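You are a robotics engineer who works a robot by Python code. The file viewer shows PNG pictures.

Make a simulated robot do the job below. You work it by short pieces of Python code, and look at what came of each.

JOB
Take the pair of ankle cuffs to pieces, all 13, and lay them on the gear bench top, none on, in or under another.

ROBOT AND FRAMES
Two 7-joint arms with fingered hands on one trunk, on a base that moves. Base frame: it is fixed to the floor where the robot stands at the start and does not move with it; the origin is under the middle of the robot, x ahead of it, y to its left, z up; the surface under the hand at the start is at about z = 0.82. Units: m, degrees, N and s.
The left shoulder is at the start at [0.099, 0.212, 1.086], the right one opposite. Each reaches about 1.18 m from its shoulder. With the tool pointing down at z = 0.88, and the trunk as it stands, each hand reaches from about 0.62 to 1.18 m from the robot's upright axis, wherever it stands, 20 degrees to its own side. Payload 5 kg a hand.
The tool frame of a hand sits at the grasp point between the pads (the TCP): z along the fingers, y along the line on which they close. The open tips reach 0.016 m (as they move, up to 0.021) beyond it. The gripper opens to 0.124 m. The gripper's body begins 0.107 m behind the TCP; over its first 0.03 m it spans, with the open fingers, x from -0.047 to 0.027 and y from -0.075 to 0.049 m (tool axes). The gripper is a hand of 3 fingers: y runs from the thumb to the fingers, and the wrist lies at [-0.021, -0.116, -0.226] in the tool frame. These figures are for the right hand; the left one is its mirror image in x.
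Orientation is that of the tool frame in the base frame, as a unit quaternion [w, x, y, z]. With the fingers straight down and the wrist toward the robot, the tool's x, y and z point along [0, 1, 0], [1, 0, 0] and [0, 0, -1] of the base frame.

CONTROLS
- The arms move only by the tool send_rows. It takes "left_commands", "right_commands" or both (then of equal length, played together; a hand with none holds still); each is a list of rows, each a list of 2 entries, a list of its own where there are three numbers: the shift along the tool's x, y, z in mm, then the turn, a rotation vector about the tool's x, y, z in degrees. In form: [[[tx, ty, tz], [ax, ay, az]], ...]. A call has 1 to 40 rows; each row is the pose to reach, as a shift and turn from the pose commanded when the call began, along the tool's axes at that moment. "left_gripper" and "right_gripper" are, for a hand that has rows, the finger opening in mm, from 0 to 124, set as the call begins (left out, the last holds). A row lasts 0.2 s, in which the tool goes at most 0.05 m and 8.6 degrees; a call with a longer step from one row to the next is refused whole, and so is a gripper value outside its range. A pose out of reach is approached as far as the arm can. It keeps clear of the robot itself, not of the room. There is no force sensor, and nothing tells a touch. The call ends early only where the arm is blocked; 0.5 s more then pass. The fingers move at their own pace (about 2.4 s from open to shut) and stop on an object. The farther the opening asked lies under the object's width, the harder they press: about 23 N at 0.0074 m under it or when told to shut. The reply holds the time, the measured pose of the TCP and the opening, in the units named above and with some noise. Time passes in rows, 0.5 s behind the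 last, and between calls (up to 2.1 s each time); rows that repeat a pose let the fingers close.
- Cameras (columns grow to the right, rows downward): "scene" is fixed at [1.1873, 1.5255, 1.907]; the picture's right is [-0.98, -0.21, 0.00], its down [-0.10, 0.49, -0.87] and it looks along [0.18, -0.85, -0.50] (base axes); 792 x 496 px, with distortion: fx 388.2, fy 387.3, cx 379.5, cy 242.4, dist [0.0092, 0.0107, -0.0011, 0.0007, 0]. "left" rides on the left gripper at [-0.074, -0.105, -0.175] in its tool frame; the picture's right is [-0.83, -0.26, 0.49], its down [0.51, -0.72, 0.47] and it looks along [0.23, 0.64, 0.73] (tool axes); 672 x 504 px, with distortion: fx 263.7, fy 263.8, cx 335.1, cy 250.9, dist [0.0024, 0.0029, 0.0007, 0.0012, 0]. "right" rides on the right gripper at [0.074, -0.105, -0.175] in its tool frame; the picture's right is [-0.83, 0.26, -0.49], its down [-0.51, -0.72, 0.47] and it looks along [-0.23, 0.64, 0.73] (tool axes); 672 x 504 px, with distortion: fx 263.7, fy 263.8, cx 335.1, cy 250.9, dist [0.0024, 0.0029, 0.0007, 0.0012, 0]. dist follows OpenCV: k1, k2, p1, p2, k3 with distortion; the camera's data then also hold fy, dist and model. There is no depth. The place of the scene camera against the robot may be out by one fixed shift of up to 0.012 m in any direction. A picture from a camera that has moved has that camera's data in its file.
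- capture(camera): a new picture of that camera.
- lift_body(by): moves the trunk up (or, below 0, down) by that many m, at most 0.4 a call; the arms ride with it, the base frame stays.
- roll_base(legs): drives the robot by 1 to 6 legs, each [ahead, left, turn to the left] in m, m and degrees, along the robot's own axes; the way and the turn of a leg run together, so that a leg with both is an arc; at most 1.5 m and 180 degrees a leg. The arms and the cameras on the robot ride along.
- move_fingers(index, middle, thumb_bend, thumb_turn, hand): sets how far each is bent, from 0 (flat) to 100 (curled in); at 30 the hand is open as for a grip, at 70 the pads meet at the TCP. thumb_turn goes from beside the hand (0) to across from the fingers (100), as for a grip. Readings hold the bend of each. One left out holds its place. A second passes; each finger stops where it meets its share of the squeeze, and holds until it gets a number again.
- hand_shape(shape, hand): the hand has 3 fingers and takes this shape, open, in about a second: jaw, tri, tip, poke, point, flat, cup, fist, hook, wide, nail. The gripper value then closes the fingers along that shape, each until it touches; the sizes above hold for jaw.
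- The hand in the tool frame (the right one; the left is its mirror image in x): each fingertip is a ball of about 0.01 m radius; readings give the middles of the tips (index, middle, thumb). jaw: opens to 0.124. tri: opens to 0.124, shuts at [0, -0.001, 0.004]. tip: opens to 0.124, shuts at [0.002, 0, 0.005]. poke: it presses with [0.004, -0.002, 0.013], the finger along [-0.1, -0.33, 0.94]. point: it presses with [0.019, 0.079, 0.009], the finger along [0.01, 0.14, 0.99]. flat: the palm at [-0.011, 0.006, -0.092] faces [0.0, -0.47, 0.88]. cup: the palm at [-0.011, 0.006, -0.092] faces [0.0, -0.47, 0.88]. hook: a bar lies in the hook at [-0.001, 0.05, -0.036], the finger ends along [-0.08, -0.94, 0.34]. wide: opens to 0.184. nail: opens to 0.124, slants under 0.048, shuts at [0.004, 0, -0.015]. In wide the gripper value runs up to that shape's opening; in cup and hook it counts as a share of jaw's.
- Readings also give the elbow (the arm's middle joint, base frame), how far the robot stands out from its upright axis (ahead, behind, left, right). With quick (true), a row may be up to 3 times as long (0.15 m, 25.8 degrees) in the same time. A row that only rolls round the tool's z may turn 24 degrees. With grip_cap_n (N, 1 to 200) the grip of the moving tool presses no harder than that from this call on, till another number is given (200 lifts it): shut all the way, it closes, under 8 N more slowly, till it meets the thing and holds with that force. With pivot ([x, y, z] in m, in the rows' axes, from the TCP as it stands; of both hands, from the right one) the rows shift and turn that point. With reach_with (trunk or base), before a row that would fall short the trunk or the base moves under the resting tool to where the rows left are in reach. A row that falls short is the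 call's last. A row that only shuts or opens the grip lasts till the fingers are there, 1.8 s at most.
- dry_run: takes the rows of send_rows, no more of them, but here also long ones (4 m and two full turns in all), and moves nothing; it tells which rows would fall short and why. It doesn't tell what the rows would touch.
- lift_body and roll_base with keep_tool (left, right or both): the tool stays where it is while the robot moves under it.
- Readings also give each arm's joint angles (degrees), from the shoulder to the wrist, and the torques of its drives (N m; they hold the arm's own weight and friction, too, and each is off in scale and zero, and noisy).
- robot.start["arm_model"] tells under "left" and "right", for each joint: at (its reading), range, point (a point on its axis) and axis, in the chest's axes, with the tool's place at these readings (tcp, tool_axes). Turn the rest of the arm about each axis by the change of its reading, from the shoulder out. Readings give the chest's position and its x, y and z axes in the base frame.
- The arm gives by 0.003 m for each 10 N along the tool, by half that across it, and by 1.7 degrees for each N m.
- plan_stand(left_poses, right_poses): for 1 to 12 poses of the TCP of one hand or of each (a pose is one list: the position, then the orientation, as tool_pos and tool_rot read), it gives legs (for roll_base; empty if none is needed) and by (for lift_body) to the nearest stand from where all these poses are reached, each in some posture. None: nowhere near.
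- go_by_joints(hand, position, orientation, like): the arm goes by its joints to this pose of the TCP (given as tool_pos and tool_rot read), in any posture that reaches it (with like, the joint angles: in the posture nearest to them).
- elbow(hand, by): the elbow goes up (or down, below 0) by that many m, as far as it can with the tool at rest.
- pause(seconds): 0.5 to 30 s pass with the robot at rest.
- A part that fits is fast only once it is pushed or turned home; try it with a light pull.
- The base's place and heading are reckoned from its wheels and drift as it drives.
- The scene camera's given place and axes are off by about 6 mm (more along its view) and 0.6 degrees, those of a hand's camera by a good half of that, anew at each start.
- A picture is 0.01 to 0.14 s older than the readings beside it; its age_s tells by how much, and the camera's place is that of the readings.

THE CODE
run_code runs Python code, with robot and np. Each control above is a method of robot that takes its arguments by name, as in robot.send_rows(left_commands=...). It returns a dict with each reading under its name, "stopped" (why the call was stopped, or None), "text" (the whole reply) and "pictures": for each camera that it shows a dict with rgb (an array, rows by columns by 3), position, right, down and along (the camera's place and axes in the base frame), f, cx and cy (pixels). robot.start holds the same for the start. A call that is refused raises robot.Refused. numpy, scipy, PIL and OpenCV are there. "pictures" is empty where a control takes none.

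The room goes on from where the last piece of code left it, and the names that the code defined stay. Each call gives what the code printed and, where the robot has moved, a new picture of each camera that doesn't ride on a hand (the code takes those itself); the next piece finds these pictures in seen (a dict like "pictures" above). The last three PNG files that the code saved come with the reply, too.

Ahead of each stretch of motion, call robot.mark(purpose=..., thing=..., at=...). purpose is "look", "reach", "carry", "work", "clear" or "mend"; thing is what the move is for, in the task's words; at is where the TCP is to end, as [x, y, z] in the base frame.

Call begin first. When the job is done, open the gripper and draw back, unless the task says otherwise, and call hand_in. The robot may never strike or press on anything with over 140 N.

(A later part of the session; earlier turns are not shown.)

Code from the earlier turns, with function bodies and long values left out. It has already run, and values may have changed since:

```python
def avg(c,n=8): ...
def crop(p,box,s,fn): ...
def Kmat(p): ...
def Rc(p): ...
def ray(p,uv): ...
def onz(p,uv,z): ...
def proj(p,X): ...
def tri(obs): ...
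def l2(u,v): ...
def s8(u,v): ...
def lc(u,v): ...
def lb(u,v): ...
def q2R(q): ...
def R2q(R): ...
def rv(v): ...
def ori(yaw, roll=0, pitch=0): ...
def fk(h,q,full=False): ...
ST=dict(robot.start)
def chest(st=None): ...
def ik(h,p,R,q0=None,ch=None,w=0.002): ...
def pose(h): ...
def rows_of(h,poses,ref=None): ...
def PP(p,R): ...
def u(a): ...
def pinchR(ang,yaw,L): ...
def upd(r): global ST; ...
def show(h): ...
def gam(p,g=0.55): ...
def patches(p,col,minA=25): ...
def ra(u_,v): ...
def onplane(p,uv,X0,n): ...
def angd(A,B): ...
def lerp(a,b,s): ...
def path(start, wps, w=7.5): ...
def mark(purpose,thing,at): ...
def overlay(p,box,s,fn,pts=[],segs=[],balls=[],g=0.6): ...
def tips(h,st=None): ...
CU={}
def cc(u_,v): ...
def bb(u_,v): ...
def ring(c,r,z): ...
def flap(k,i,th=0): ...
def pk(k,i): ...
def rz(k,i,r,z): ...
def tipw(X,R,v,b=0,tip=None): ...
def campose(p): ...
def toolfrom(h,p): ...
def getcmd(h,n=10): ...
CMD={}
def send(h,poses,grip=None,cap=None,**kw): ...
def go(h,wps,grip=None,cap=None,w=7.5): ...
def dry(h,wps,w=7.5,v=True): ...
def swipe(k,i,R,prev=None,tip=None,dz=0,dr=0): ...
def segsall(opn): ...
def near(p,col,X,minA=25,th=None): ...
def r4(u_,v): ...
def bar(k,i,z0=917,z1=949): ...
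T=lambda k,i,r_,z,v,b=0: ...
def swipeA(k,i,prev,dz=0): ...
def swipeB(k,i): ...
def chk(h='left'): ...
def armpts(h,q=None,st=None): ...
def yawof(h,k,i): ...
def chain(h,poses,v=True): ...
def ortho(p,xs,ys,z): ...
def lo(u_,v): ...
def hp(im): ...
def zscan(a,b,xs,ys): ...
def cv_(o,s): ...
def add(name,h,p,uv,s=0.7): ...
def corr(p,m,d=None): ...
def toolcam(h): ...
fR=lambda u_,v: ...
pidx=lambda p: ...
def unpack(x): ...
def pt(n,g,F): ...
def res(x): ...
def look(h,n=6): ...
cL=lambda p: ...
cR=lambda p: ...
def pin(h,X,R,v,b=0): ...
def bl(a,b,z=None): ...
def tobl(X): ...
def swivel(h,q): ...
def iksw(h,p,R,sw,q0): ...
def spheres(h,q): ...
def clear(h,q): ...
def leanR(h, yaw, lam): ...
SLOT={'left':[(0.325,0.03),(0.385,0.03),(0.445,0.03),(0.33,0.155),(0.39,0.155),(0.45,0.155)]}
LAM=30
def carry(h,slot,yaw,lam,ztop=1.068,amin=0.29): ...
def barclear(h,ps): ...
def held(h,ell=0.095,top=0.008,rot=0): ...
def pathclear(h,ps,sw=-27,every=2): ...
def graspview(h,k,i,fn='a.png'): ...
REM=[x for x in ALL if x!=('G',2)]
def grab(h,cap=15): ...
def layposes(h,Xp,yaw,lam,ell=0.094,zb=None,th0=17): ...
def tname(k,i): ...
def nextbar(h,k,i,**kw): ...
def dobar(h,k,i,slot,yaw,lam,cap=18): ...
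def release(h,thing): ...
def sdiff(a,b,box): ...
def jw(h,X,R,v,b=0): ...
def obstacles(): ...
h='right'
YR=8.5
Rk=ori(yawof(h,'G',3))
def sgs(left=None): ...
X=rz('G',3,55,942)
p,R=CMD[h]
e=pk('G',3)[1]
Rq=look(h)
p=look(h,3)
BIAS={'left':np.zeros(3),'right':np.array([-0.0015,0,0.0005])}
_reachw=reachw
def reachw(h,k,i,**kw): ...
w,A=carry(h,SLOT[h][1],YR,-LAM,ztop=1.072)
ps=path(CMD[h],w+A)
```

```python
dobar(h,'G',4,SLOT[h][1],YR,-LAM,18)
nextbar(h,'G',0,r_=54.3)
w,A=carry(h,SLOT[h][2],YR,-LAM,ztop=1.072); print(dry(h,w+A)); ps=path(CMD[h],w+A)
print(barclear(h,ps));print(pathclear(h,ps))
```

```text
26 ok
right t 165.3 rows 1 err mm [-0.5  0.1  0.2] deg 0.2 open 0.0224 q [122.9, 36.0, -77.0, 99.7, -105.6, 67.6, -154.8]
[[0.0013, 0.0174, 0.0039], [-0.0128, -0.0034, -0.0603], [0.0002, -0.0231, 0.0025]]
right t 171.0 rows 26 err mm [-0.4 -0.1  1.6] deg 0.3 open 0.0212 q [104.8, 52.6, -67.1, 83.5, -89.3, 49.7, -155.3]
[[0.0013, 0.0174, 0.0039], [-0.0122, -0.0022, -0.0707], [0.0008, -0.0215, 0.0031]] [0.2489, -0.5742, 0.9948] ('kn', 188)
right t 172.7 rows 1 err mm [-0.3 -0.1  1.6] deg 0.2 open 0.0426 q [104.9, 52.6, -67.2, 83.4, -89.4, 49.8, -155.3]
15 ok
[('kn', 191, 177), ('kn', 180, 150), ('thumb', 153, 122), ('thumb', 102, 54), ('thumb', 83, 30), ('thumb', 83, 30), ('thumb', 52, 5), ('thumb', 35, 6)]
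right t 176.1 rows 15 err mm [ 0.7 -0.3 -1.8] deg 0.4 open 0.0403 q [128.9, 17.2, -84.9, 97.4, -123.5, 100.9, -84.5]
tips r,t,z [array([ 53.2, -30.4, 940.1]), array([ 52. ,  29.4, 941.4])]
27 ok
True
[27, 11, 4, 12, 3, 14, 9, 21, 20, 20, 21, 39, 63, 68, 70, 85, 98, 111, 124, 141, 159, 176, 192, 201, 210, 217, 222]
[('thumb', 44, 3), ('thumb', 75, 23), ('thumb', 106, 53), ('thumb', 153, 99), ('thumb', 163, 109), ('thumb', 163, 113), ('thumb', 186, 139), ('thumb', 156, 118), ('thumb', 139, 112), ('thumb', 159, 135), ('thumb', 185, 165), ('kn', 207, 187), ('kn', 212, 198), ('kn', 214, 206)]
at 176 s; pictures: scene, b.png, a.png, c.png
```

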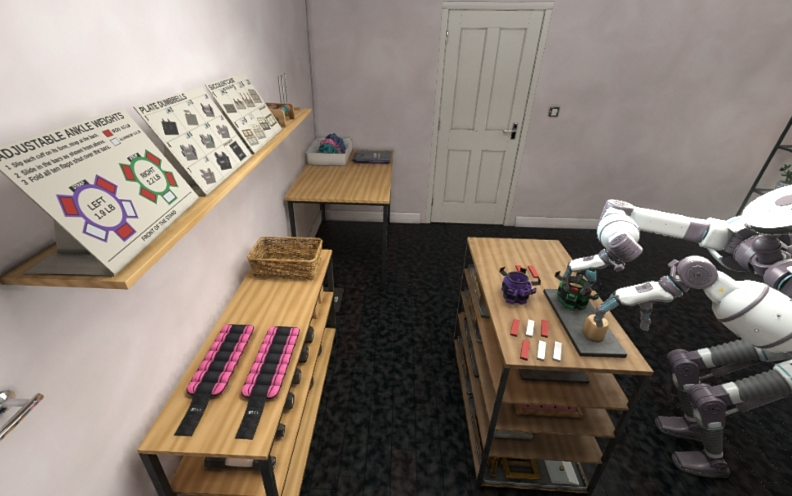

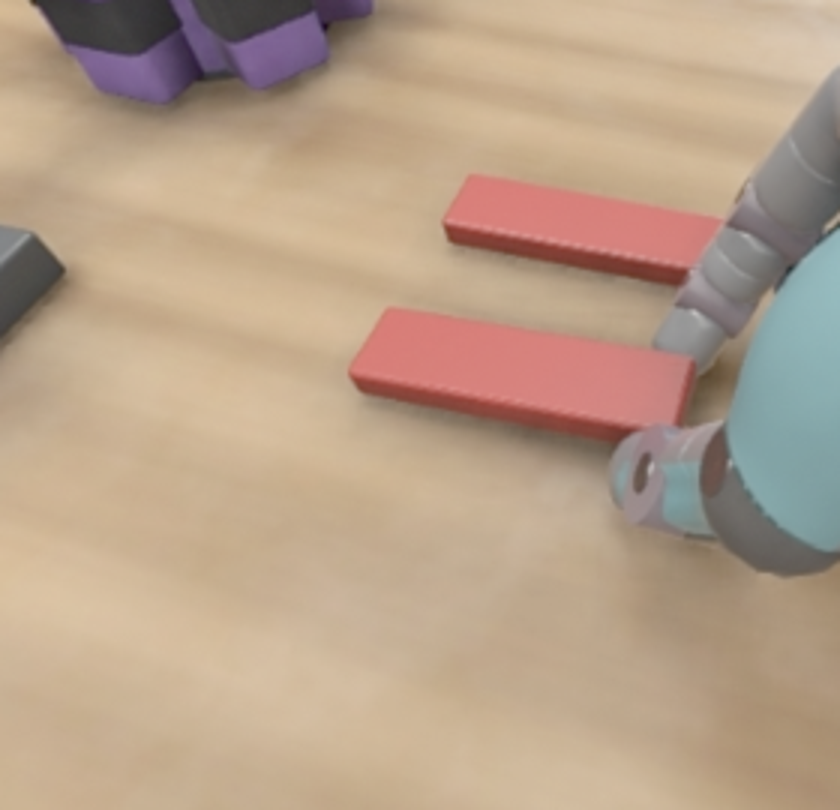

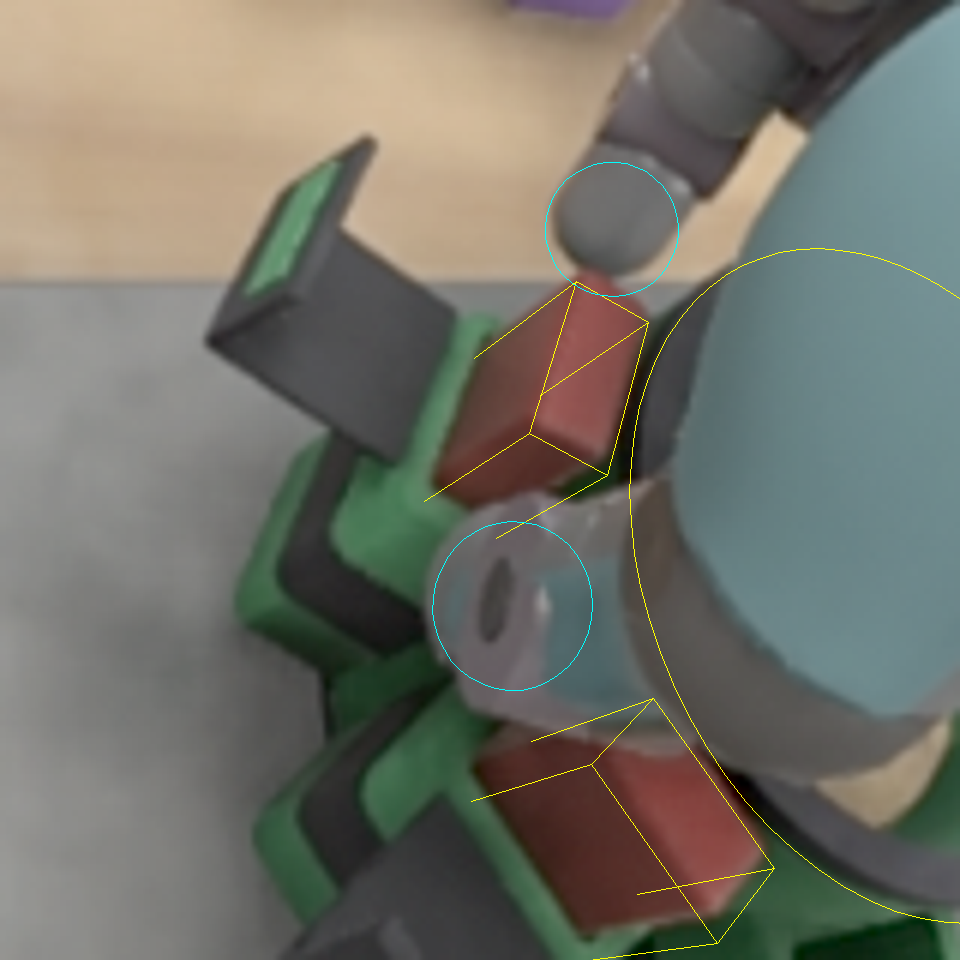

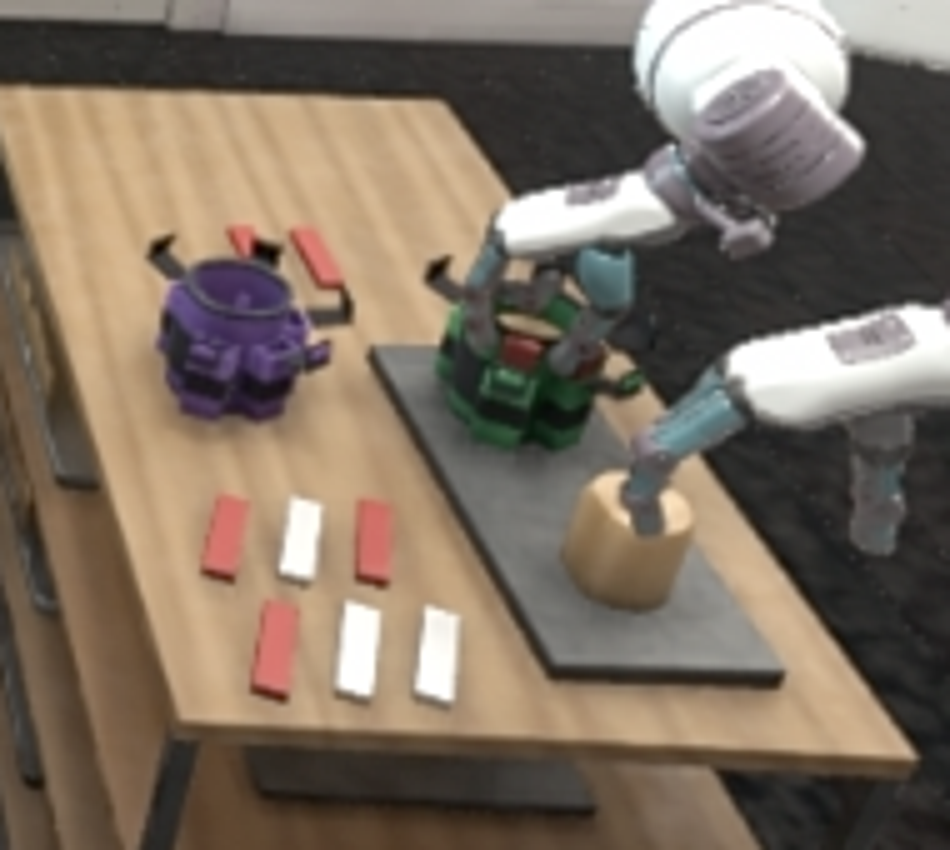

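```python
p,R=CMD[h]
r=send(h,[(p+R[:,1]*0.0025,R)]*3,grip=0,cap=18); print(ST['right_fingertips'])
assert 0.018<ST[h+'_opening']<0.026
w,A=carry(h,SLOT[h][2],YR,-LAM,ztop=1.072); assert dry(h,w+A)
mark('carry',tname('G',0),A[-1][0])
r=go(h,w+A); REM.remove(('G',0)); print(ST['right_fingertips'])
p=look(h,3); overlay(p,(112,170,392,440),3,'b.png')
assert 0.010<ST[h+'_opening']<0.028
release(h,tname('G',0))
CU['G'][:2]+=[0.001,-0.0007]
nextbar(h,'G',1,r_=54.8)
w,A=carry(h,SLOT[h][3],YR,-LAM,ztop=1.072); print(dry(h,w+A)); ps=path(CMD[h],w+A)
print(barclear(h,ps));print(pathclear(h,ps))
```

```text
right t 177.2 rows 3 err mm [ 1.5 -0.1  0.4] deg 0.4 open 0.021 q [129.0, 17.2, -84.9, 97.0, -123.5, 100.7, -84.9]
[[0.0018, 0.0189, 0.0065], [-0.0133, -0.0038, -0.0569], [-0.0005, -0.0254, 0.0043]]
27 ok
right t 183.0 rows 27 err mm [ 1.4 -0.2  0.1] deg 0.2 open 0.0216 q [105.7, 60.0, -72.0, 93.7, -89.3, 45.7, -150.7]
[[0.0032, 0.0179, 0.0046], [-0.0132, -0.0024, -0.0704], [0.0023, -0.0219, 0.0023]]
right t 184.7 rows 1 err mm [0.9 0.4 0.7] deg 0.2 open 0.0454 q [105.9, 60.0, -72.1, 93.7, -89.5, 45.9, -150.5]
15 ok
[('kn', 218, 205), ('kn', 202, 178), ('kn', 165, 123), ('thumb', 112, 52), ('thumb', 84, 29), ('thumb', 84, 29), ('thumb', 52, 7), ('thumb', 36, 8)]
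right t 188.4 rows 15 err mm [-1.   0.8 -0.8] deg 0.3 open 0.042 q [126.1, 30.7, -81.1, 107.3, -109.9, 69.2, -140.1]
tips r,t,z [array([ 56.2, -30.3, 940.9]), array([ 55.3,  30. , 942.5])]
27 ok
True
[27, 11, 4, 12, 3, 14, 10, 21, 19, 20, 23, 37, 61, 67, 69, 84, 98, 111, 124, 141, 158, 175, 192, 201, 209, 217, 222]
[('thumb', 45, 5), ('thumb', 75, 24), ('thumb', 106, 53), ('thumb', 153, 99), ('thumb', 164, 109), ('thumb', 171, 114), ('thumb', 197, 139), ('thumb', 165, 118), ('thumb', 146, 114), ('thumb', 165, 136), ('thumb', 190, 167), ('kn', 210, 195), ('kn', 218, 209), ('kn', 222, 219)]
at 188 s; pictures: scene, b.png, a.png, c.png
```

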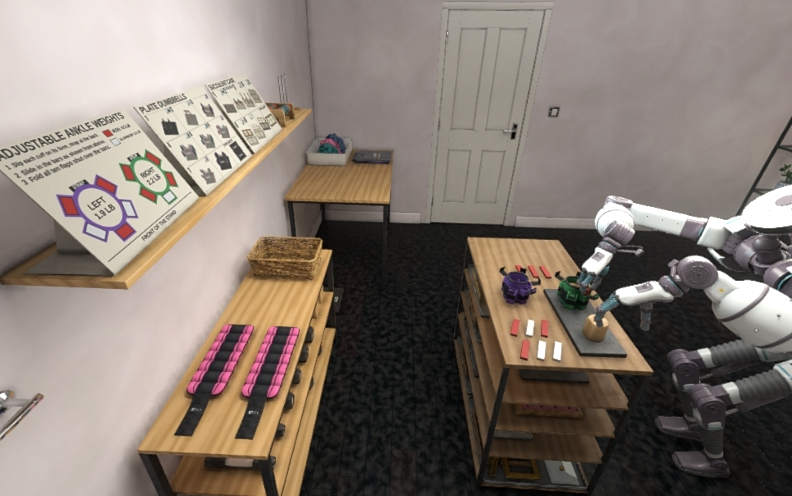

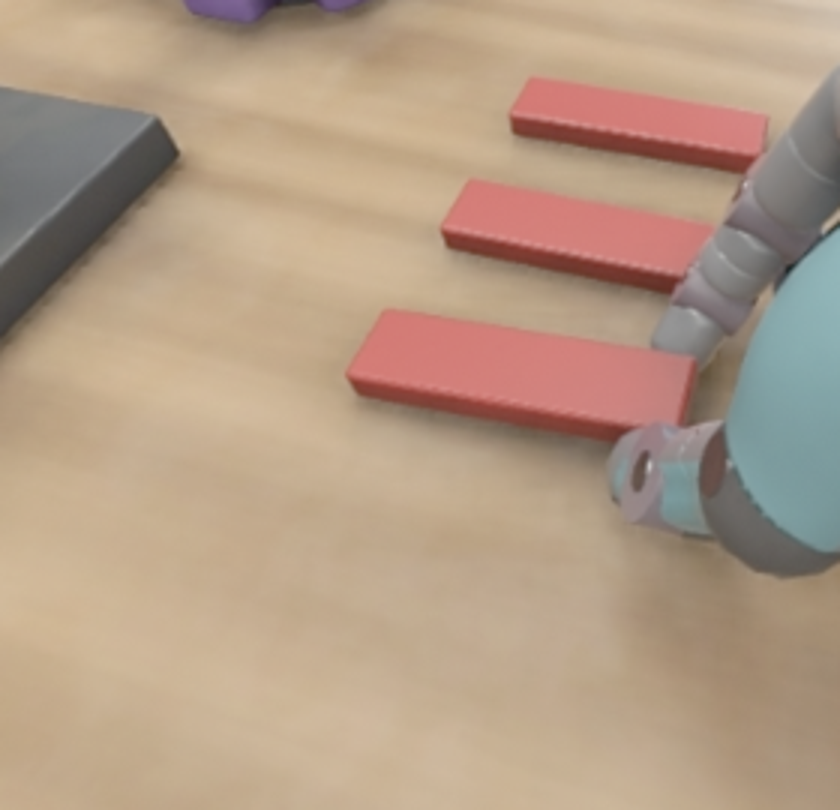

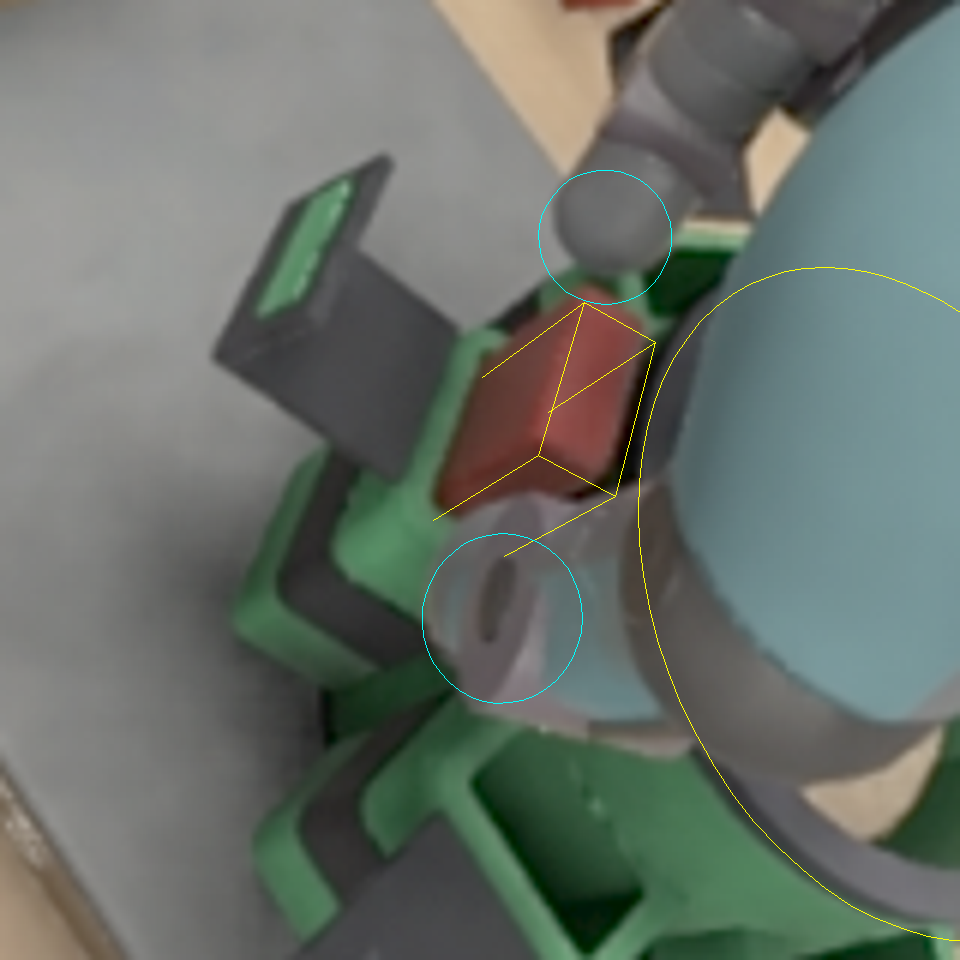

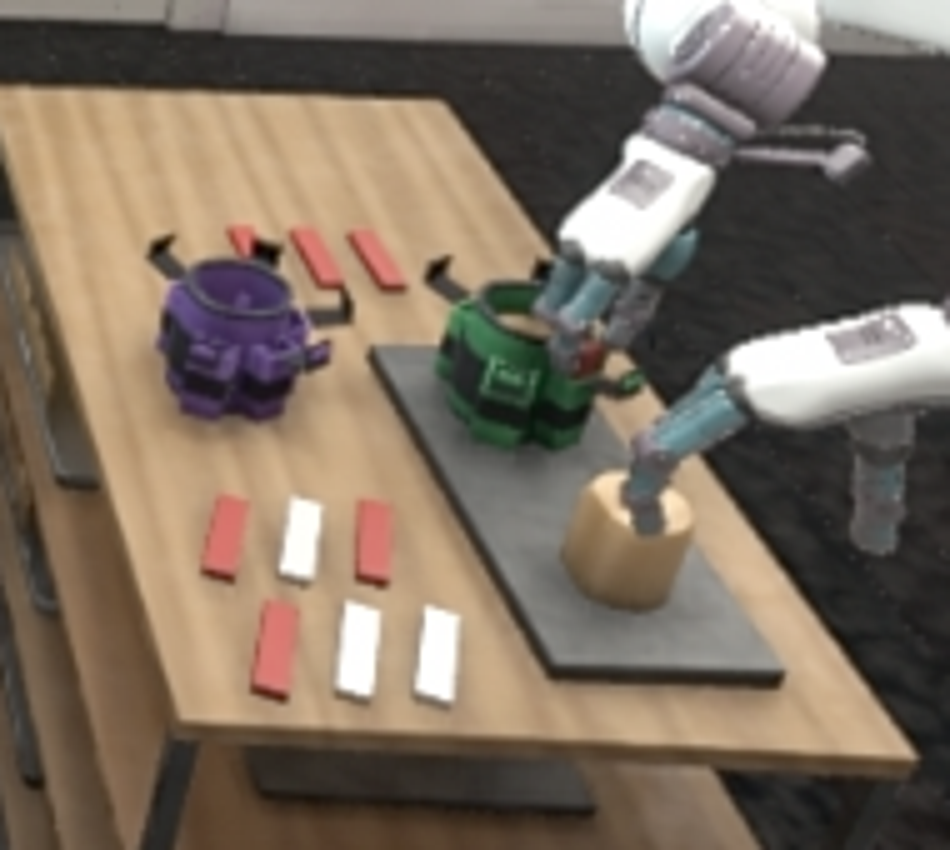

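```python
Sa=avg('scene',4)
w,A=carry(h,SLOT[h][3],YR,-LAM,ztop=1.072)
grab(h,18)
mark('carry',tname('G',1),A[-1][0])
r=go(h,[(w[0][0]+[0,0,0.006],w[0][1],0.016)])
Sb=avg('scene',4); d=sdiff(Sa,Sb,(558,298,586,311)); print(d)
overlay(Sb,(470,220,660,390),5,'c.png',g=.8)
Rh=look(h,3); overlay(Rh,(192,220,432,460),4,'a.png',segs=sgs([]))
if d<5:
    r=go(h,w[1:]+A); REM.remove(('G',1)); print(ST['right_fingertips'])
    p=look(h,3); overlay(p,(112,120,392,440),3,'b.png')
    assert 0.010<ST[h+'_opening']<0.028
    release(h,tname('G',1))
```

```text
right t 189.9 rows 1 err mm [-0.9  0.8 -1.2] deg 0.3 open 0.0235 q [126.1, 30.7, -81.1, 107.3, -109.9, 69.2, -140.1]
[[0.0014, 0.0206, 0.0049], [-0.0136, -0.004, -0.0598], [0.0008, -0.0213, 0.003]]
right t 191.6 rows 6 err mm [-0.2 -1.1  0.3] deg 0.2 open 0.0229 q [131.1, 29.8, -77.2, 104.7, -103.4, 73.7, -142.5]
3.7463369963369964
right t 196.3 rows 22 err mm [0.2 0.1 0.8] deg 0.2 open 0.0227 q [104.2, 66.9, -72.5, 103.1, -90.9, 43.7, -146.6]
[[0.0027, 0.0191, 0.0055], [-0.0129, -0.0028, -0.0714], [0.0018, -0.0209, 0.0032]]
right t 198.0 rows 1 err mm [-0.  -0.2  0.7] deg 0.2 open 0.0386 q [104.3, 66.9, -72.6, 103.1, -91.1, 44.0, -146.4]
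at 198 s; pictures: scene, c.png, a.png, b.png
```

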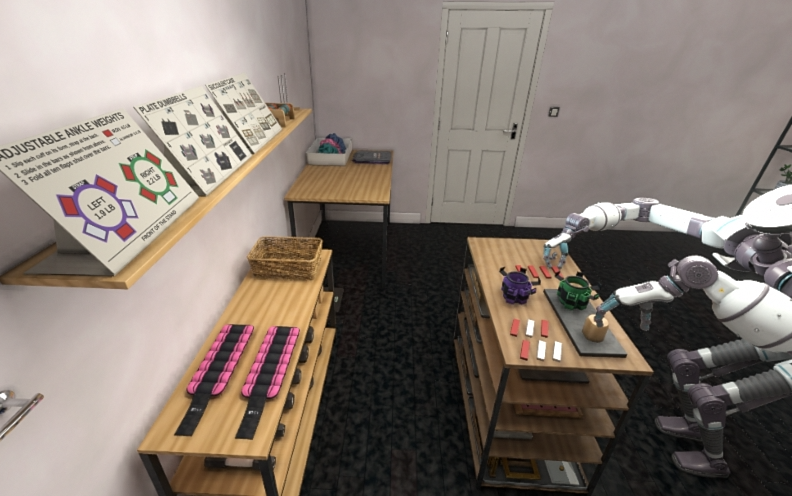

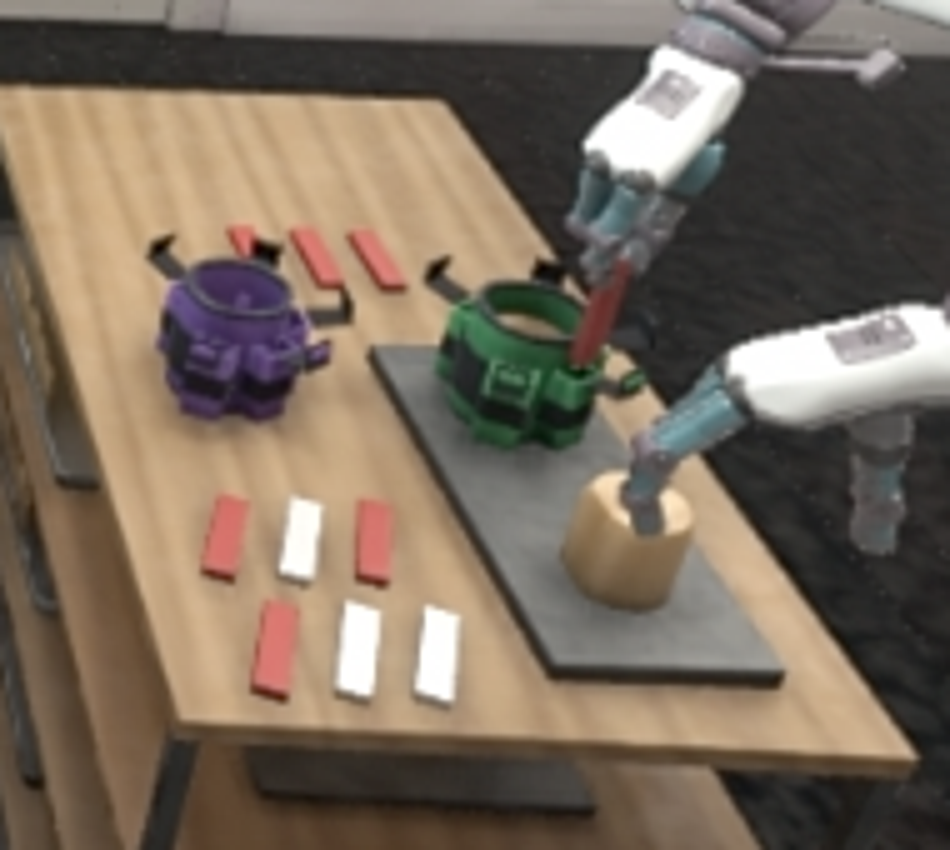

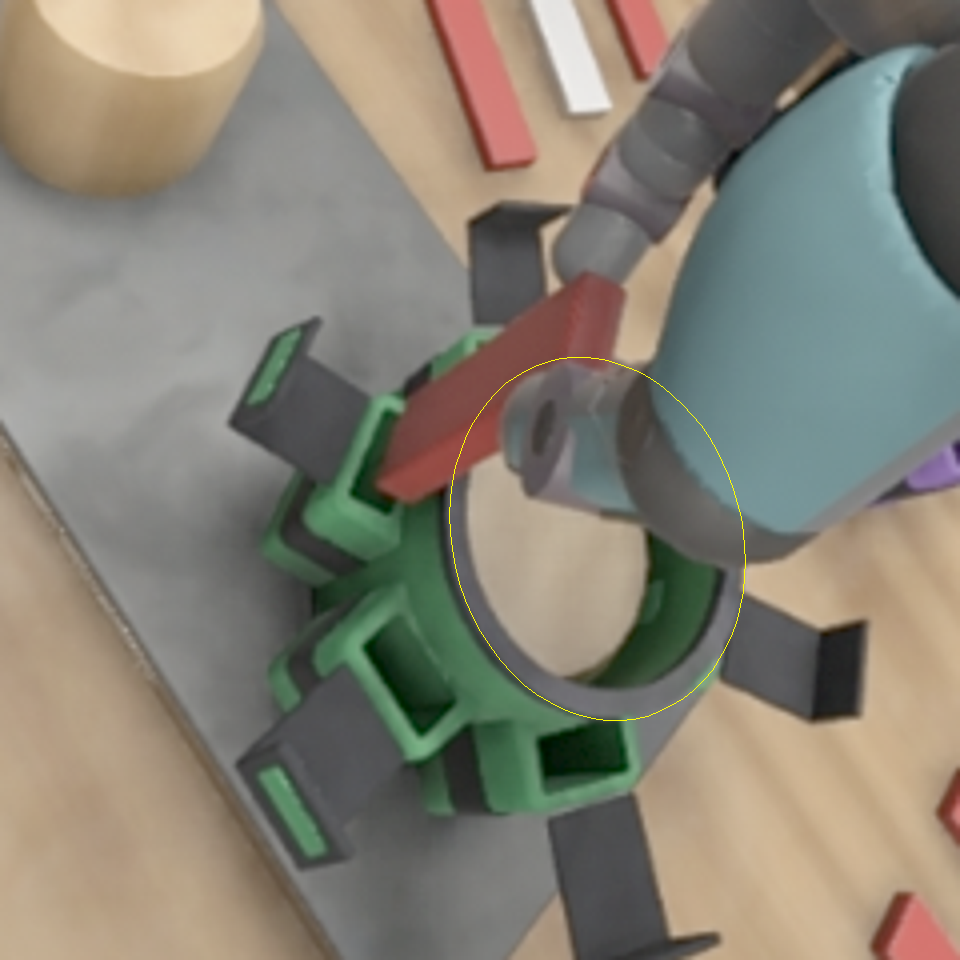

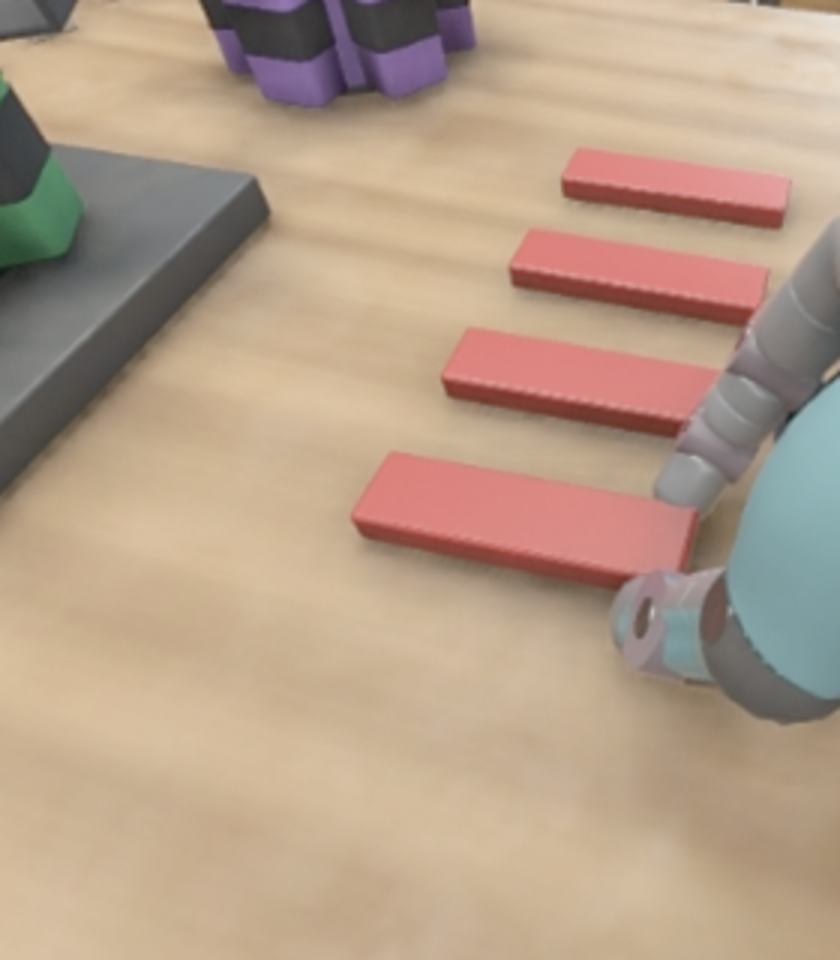

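```python
p,R=CMD[h]; Rk=ori(9.0)
cG=np.array([0.6232,0.0347,0])+BIAS[h]*[0.7,1,0]
up=p-R[:,2]*0.02+[0,0,0.012]; hov=jw(h,cG+[0,0,0.99],Rk,0)[0]
mid=lerp((up,R),(hov,Rk),0.5); m=np.r_[(up*0.75+hov*0.25)[:2],0.995]
w=[(up,R,0.02,0.012),(m,mid[1],0.045,0.06),(hov,Rk,0.04)]
dst2=bl(0.35,0.81,0)
rest=[jw(h,cG+[0,0,0.938],Rk,0.015),jw(h,cG+[0,0,1.066],Rk,0.02),jw(h,dst2+[0,0,1.06],Rk,0.04),jw(h,dst2+[0,0,0.917],Rk,0.03)]
assert dry(h,w+rest); print(pathclear(h,path(CMD[h],w),every=2))
mark('reach','green ankle cuff',rest[0][0])
r=go(h,w)
r=upd(robot.hand_shape(shape='jaw',hand='right')); print(ST['right_fingertips'],ST['right_opening'])
Rm=look(h); overlay(Rm,(152,200,432,480),4,'a.png',segs=sgs([])+[s for i in range(5) for s in flap('G',i,80)],balls=[(t,0.01) for t in tips(h)])
print(toolfrom('right',Rm['raw'])[0]-CMD[h][0])
```

```text
39 right hand would fall short: row 34, 35, 36, 37, 38, 39 (row 34: joint 7 at its end (1 is at the shoulder); short by 0.025 m and 0.0 degrees; another posture of the arm reaches the last pose; with reach_with the robot looks for a place from which the rows are in reach)
right fingertips at the last pose, as now bent (base frame): [[0.901, -0.376, 0.918], [0.877, -0.394, 0.981], [0.859, -0.384, 0.919]]
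Traceback (most recent call last):
  File "code60", line 9, in <module>
    assert dry(h,w+rest); print(pathclear(h,path(CMD[h],w),every=2))
           ~~~^^^^^^^^^^
AssertionError
at 198 s; pictures: scene
```

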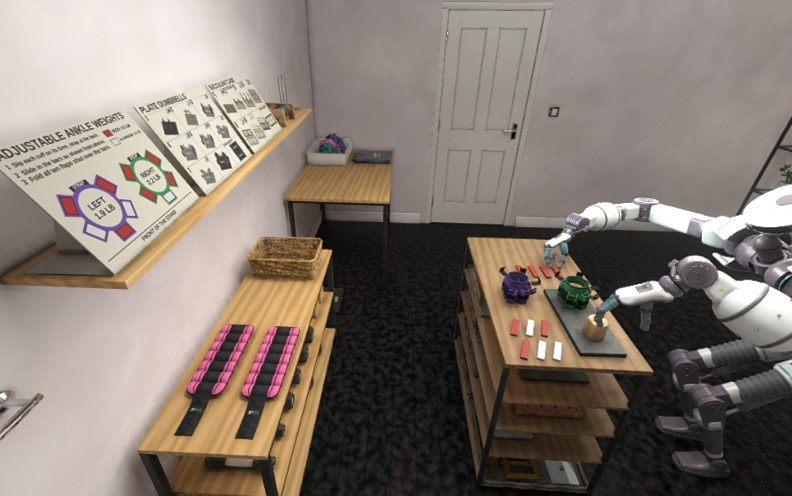

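```python
dst2=bl(0.28,0.815,0); Rd2=ori(-15)
rest=[jw(h,cG+[0,0,0.938],Rk,0.015),jw(h,cG+[0,0,1.066],Rk,0.02),jw(h,dst2+[0,0,1.06],Rd2,0.04),jw(h,dst2+[0,0,0.917],Rd2,0.03)]
assert dry(h,w+rest); print(pathclear(h,path(CMD[h],w),every=2))
mark('reach','green ankle cuff',rest[0][0])
r=go(h,w)
r=upd(robot.hand_shape(shape='jaw',hand='right')); print(ST['right_fingertips'],ST['right_opening'])
Rm=look(h); overlay(Rm,(152,200,432,480),4,'a.png',segs=sgs([])+[s for i in range(5) for s in flap('G',i,80)],balls=[(t,0.01) for t in tips(h)])
print(toolfrom('right',Rm['raw'])[0]-CMD[h][0])
```

```text
38 ok
[('kn', 226, 218), ('thumb', 208, 187), ('thumb', 171, 143), ('thumb', 122, 80), ('thumb', 86, 32), ('thumb', 81, 27)]
right t 201.0 rows 12 err mm [1.6 2.  1.6] deg 0.1 open 0.0367 q [129.5, 29.0, -79.8, 105.6, -117.5, 86.0, -113.9]
[[0.0072, 0.0695, 0.004], [-0.016, 0.0653, 0.0062], [0.0005, -0.0699, 0.0029]] 0.1146
[0.0028 0.0008 0.0028]
at 202 s; pictures: scene, a.png
```

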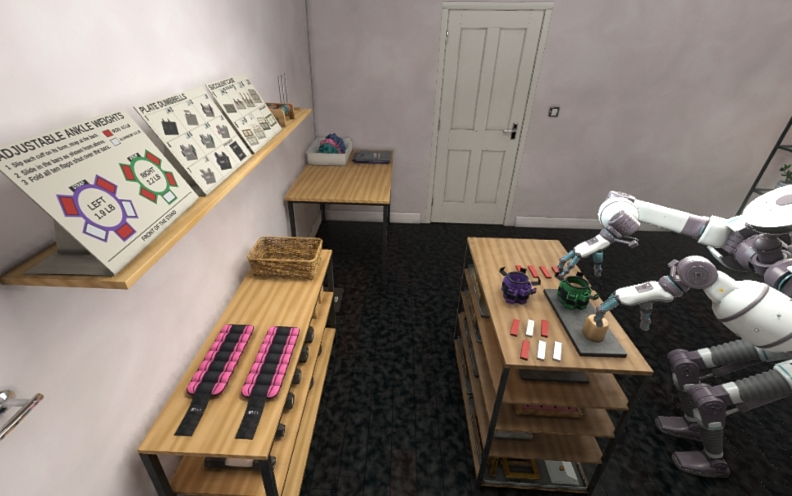

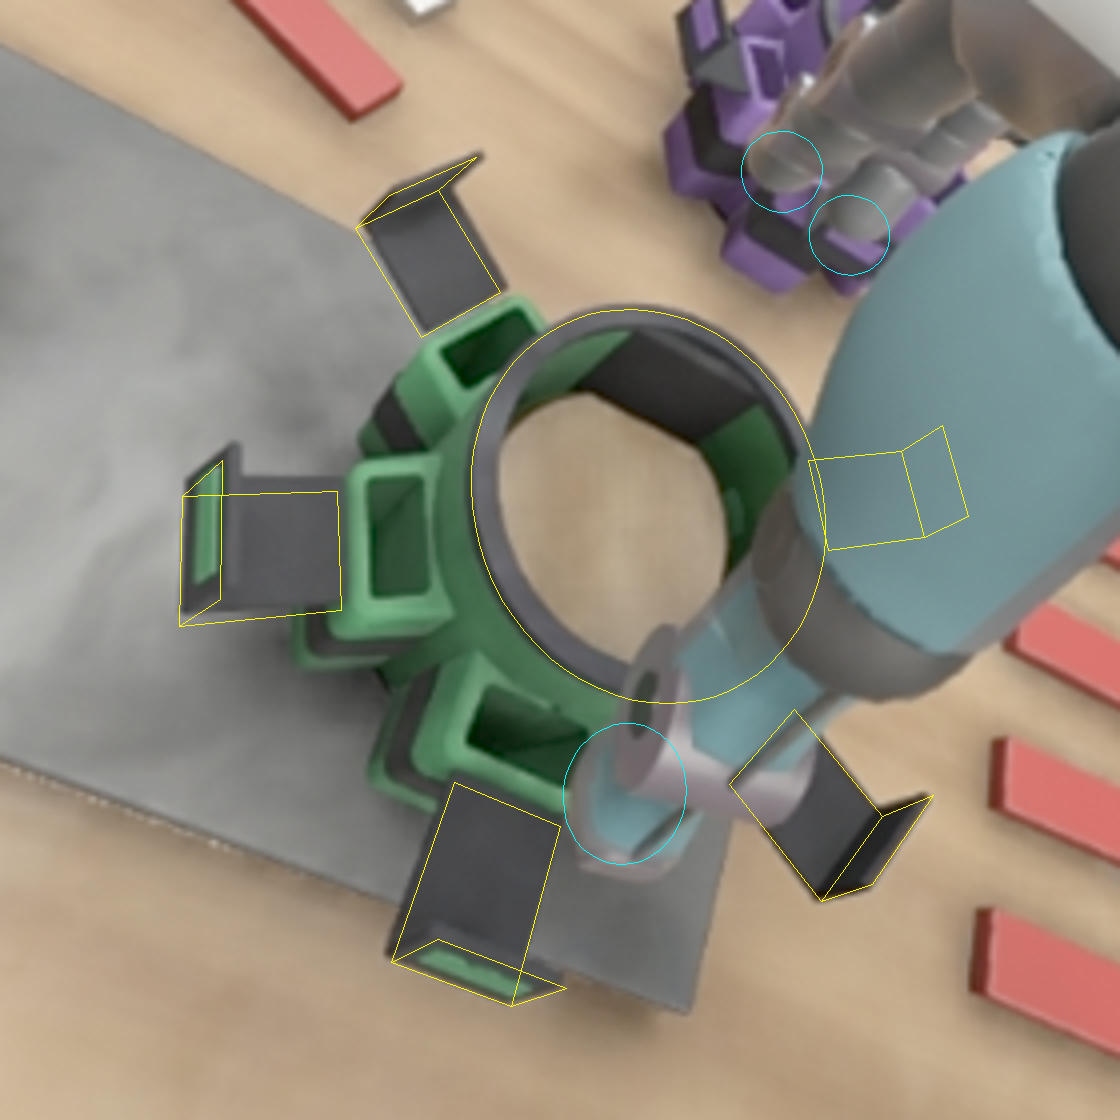

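```python
cG=np.array([0.6248,0.0342,0])-[0.0017,0.0005,0]
r=go(h,[jw(h,cG+[0,0,0.938],Rk,0.013)],grip=112); print(tips(h))
r=send(h,[CMD[h]],grip=0,cap=14); print(ST['right_fingertips'])
assert 0.08<ST['right_opening']<0.10
Rm=look(h); overlay(Rm,(152,200,432,480),3,'a.png')
zg=pose(h)[0][2]
mark('carry','green ankle cuff',jw(h,dst2+[0,0,0.919],Rd2,0)[0])
r=go(h,[jw(h,cG+[0,0,1.025],Rk,0.013)]); print(ST['right_fingertips'],zg)
Rn=look(h); overlay(Rn,(152,200,432,480),3,'b.png')
S2=avg('scene',4); overlay(S2,(470,220,660,390),5,'c.png',g=.8)
```

```text
right t 203.6 rows 5 err mm [-2.1  0.7  0.4] deg 0.1 open 0.1121 q [126.9, 30.0, -82.7, 107.3, -121.0, 83.0, -111.8]
[array([0.6846, 0.0556, 0.9369]), array([0.6878, 0.0322, 0.9363]), array([0.5549, 0.0258, 0.9386])]
right t 205.1 rows 1 err mm [-1.9  0.8  0.5] deg 0.1 open 0.089 q [126.9, 30.0, -82.7, 107.3, -121.0, 83.0, -111.8]
[[0.0092, 0.0521, 0.0051], [-0.0143, 0.0524, 0.0054], [0.0008, -0.0555, 0.0041]]
right t 207.1 rows 8 err mm [0.8 0.7 0.4] deg 0.1 open 0.0854 q [132.3, 28.9, -78.7, 104.4, -114.6, 87.1, -115.1]
[[0.009, 0.0513, 0.0042], [-0.0143, 0.0524, 0.0054], [-0.0003, -0.0542, 0.004]] 0.9425
at 207 s; pictures: scene, a.png, b.png, c.png
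```

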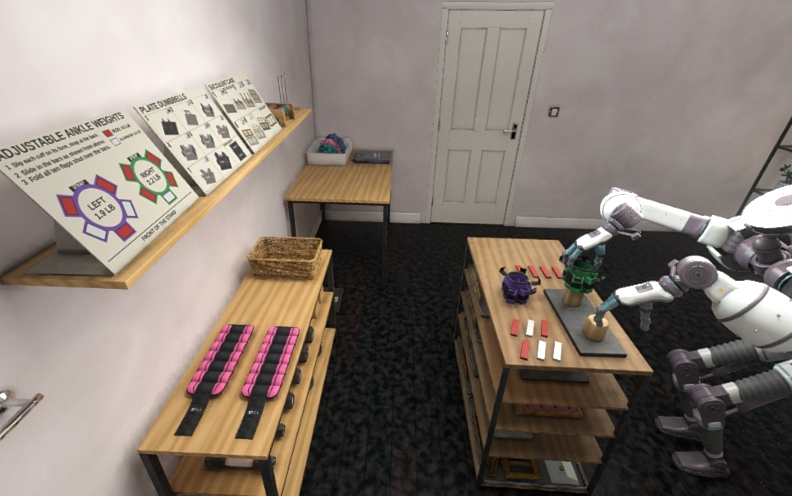

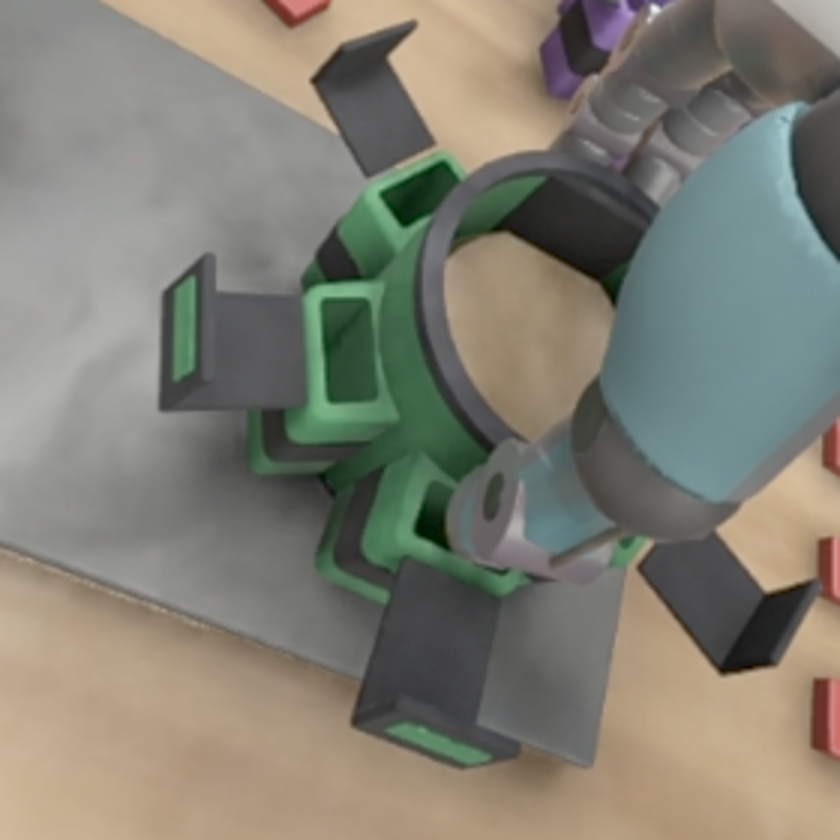

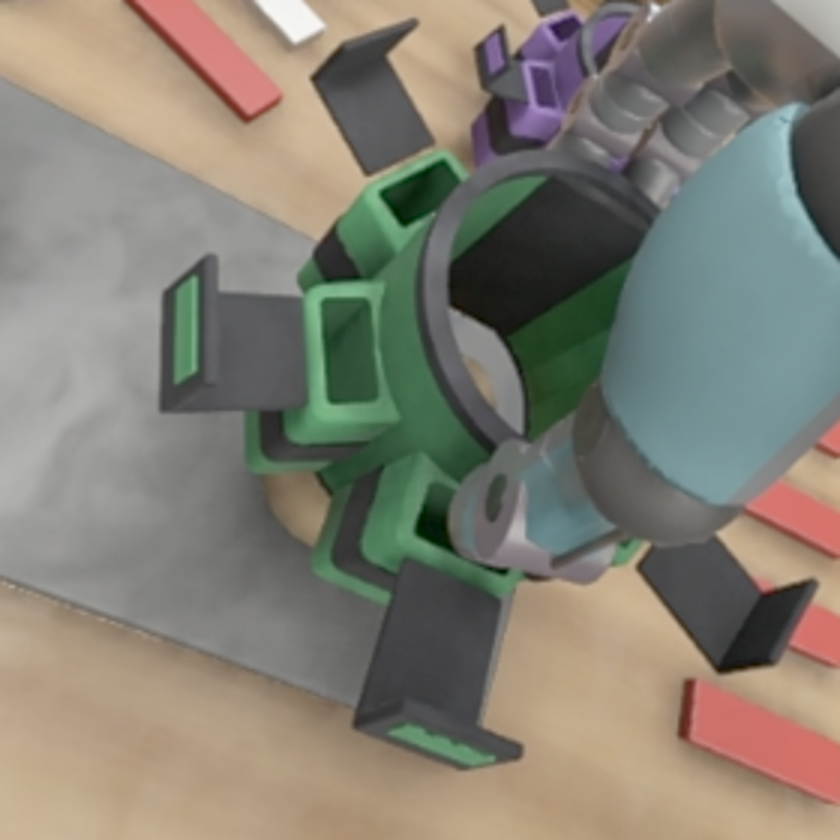

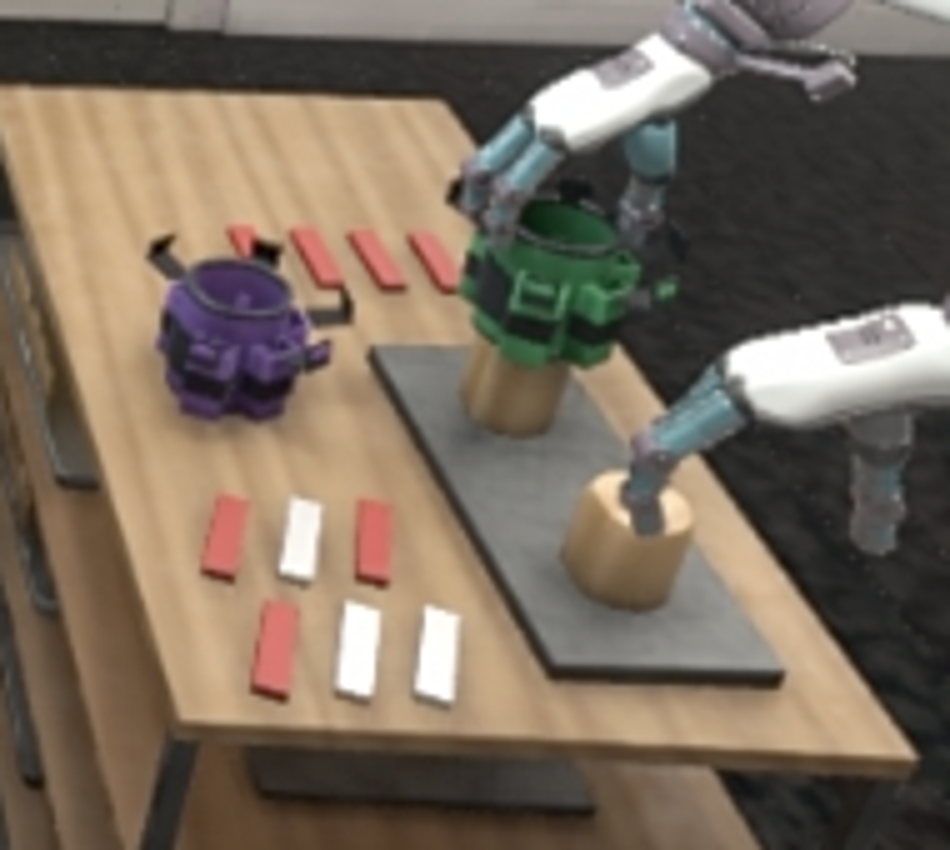

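```python
w=[jw(h,cG+[0,0,1.052],Rk,0.02,0.012),jw(h,dst2+[0,0,1.035],Rd2,0.042,0.06),jw(h,dst2+[0,0,0.94],Rd2,0.028),jw(h,dst2+[0,0,0.9195],Rd2,0.009)]
assert dry(h,w)
r=go(h,w); print(ST['right_fingertips'],ST['right_joint torques'])
Ro=look(h); overlay(Ro,(152,200,432,480),3,'b.png')
S2=avg('scene',4); overlay(S2,(460,200,660,390),5,'c.png',g=.8)
```

```text
19 ok
right t 211.4 rows 19 err mm [-0.5 -0.7 -0.2] deg 0.4 open 0.0847 q [123.4, 48.9, -79.7, 76.3, -118.7, 70.5, -135.4]
[[0.009, 0.0513, 0.0042], [-0.0143, 0.0524, 0.0054], [0.0019, -0.054, 0.0038]] [44.86, 0.91, 17.46, 1.0, -0.85, -1.09, 0.15]
at 211 s; pictures: scene, b.png, c.png
```

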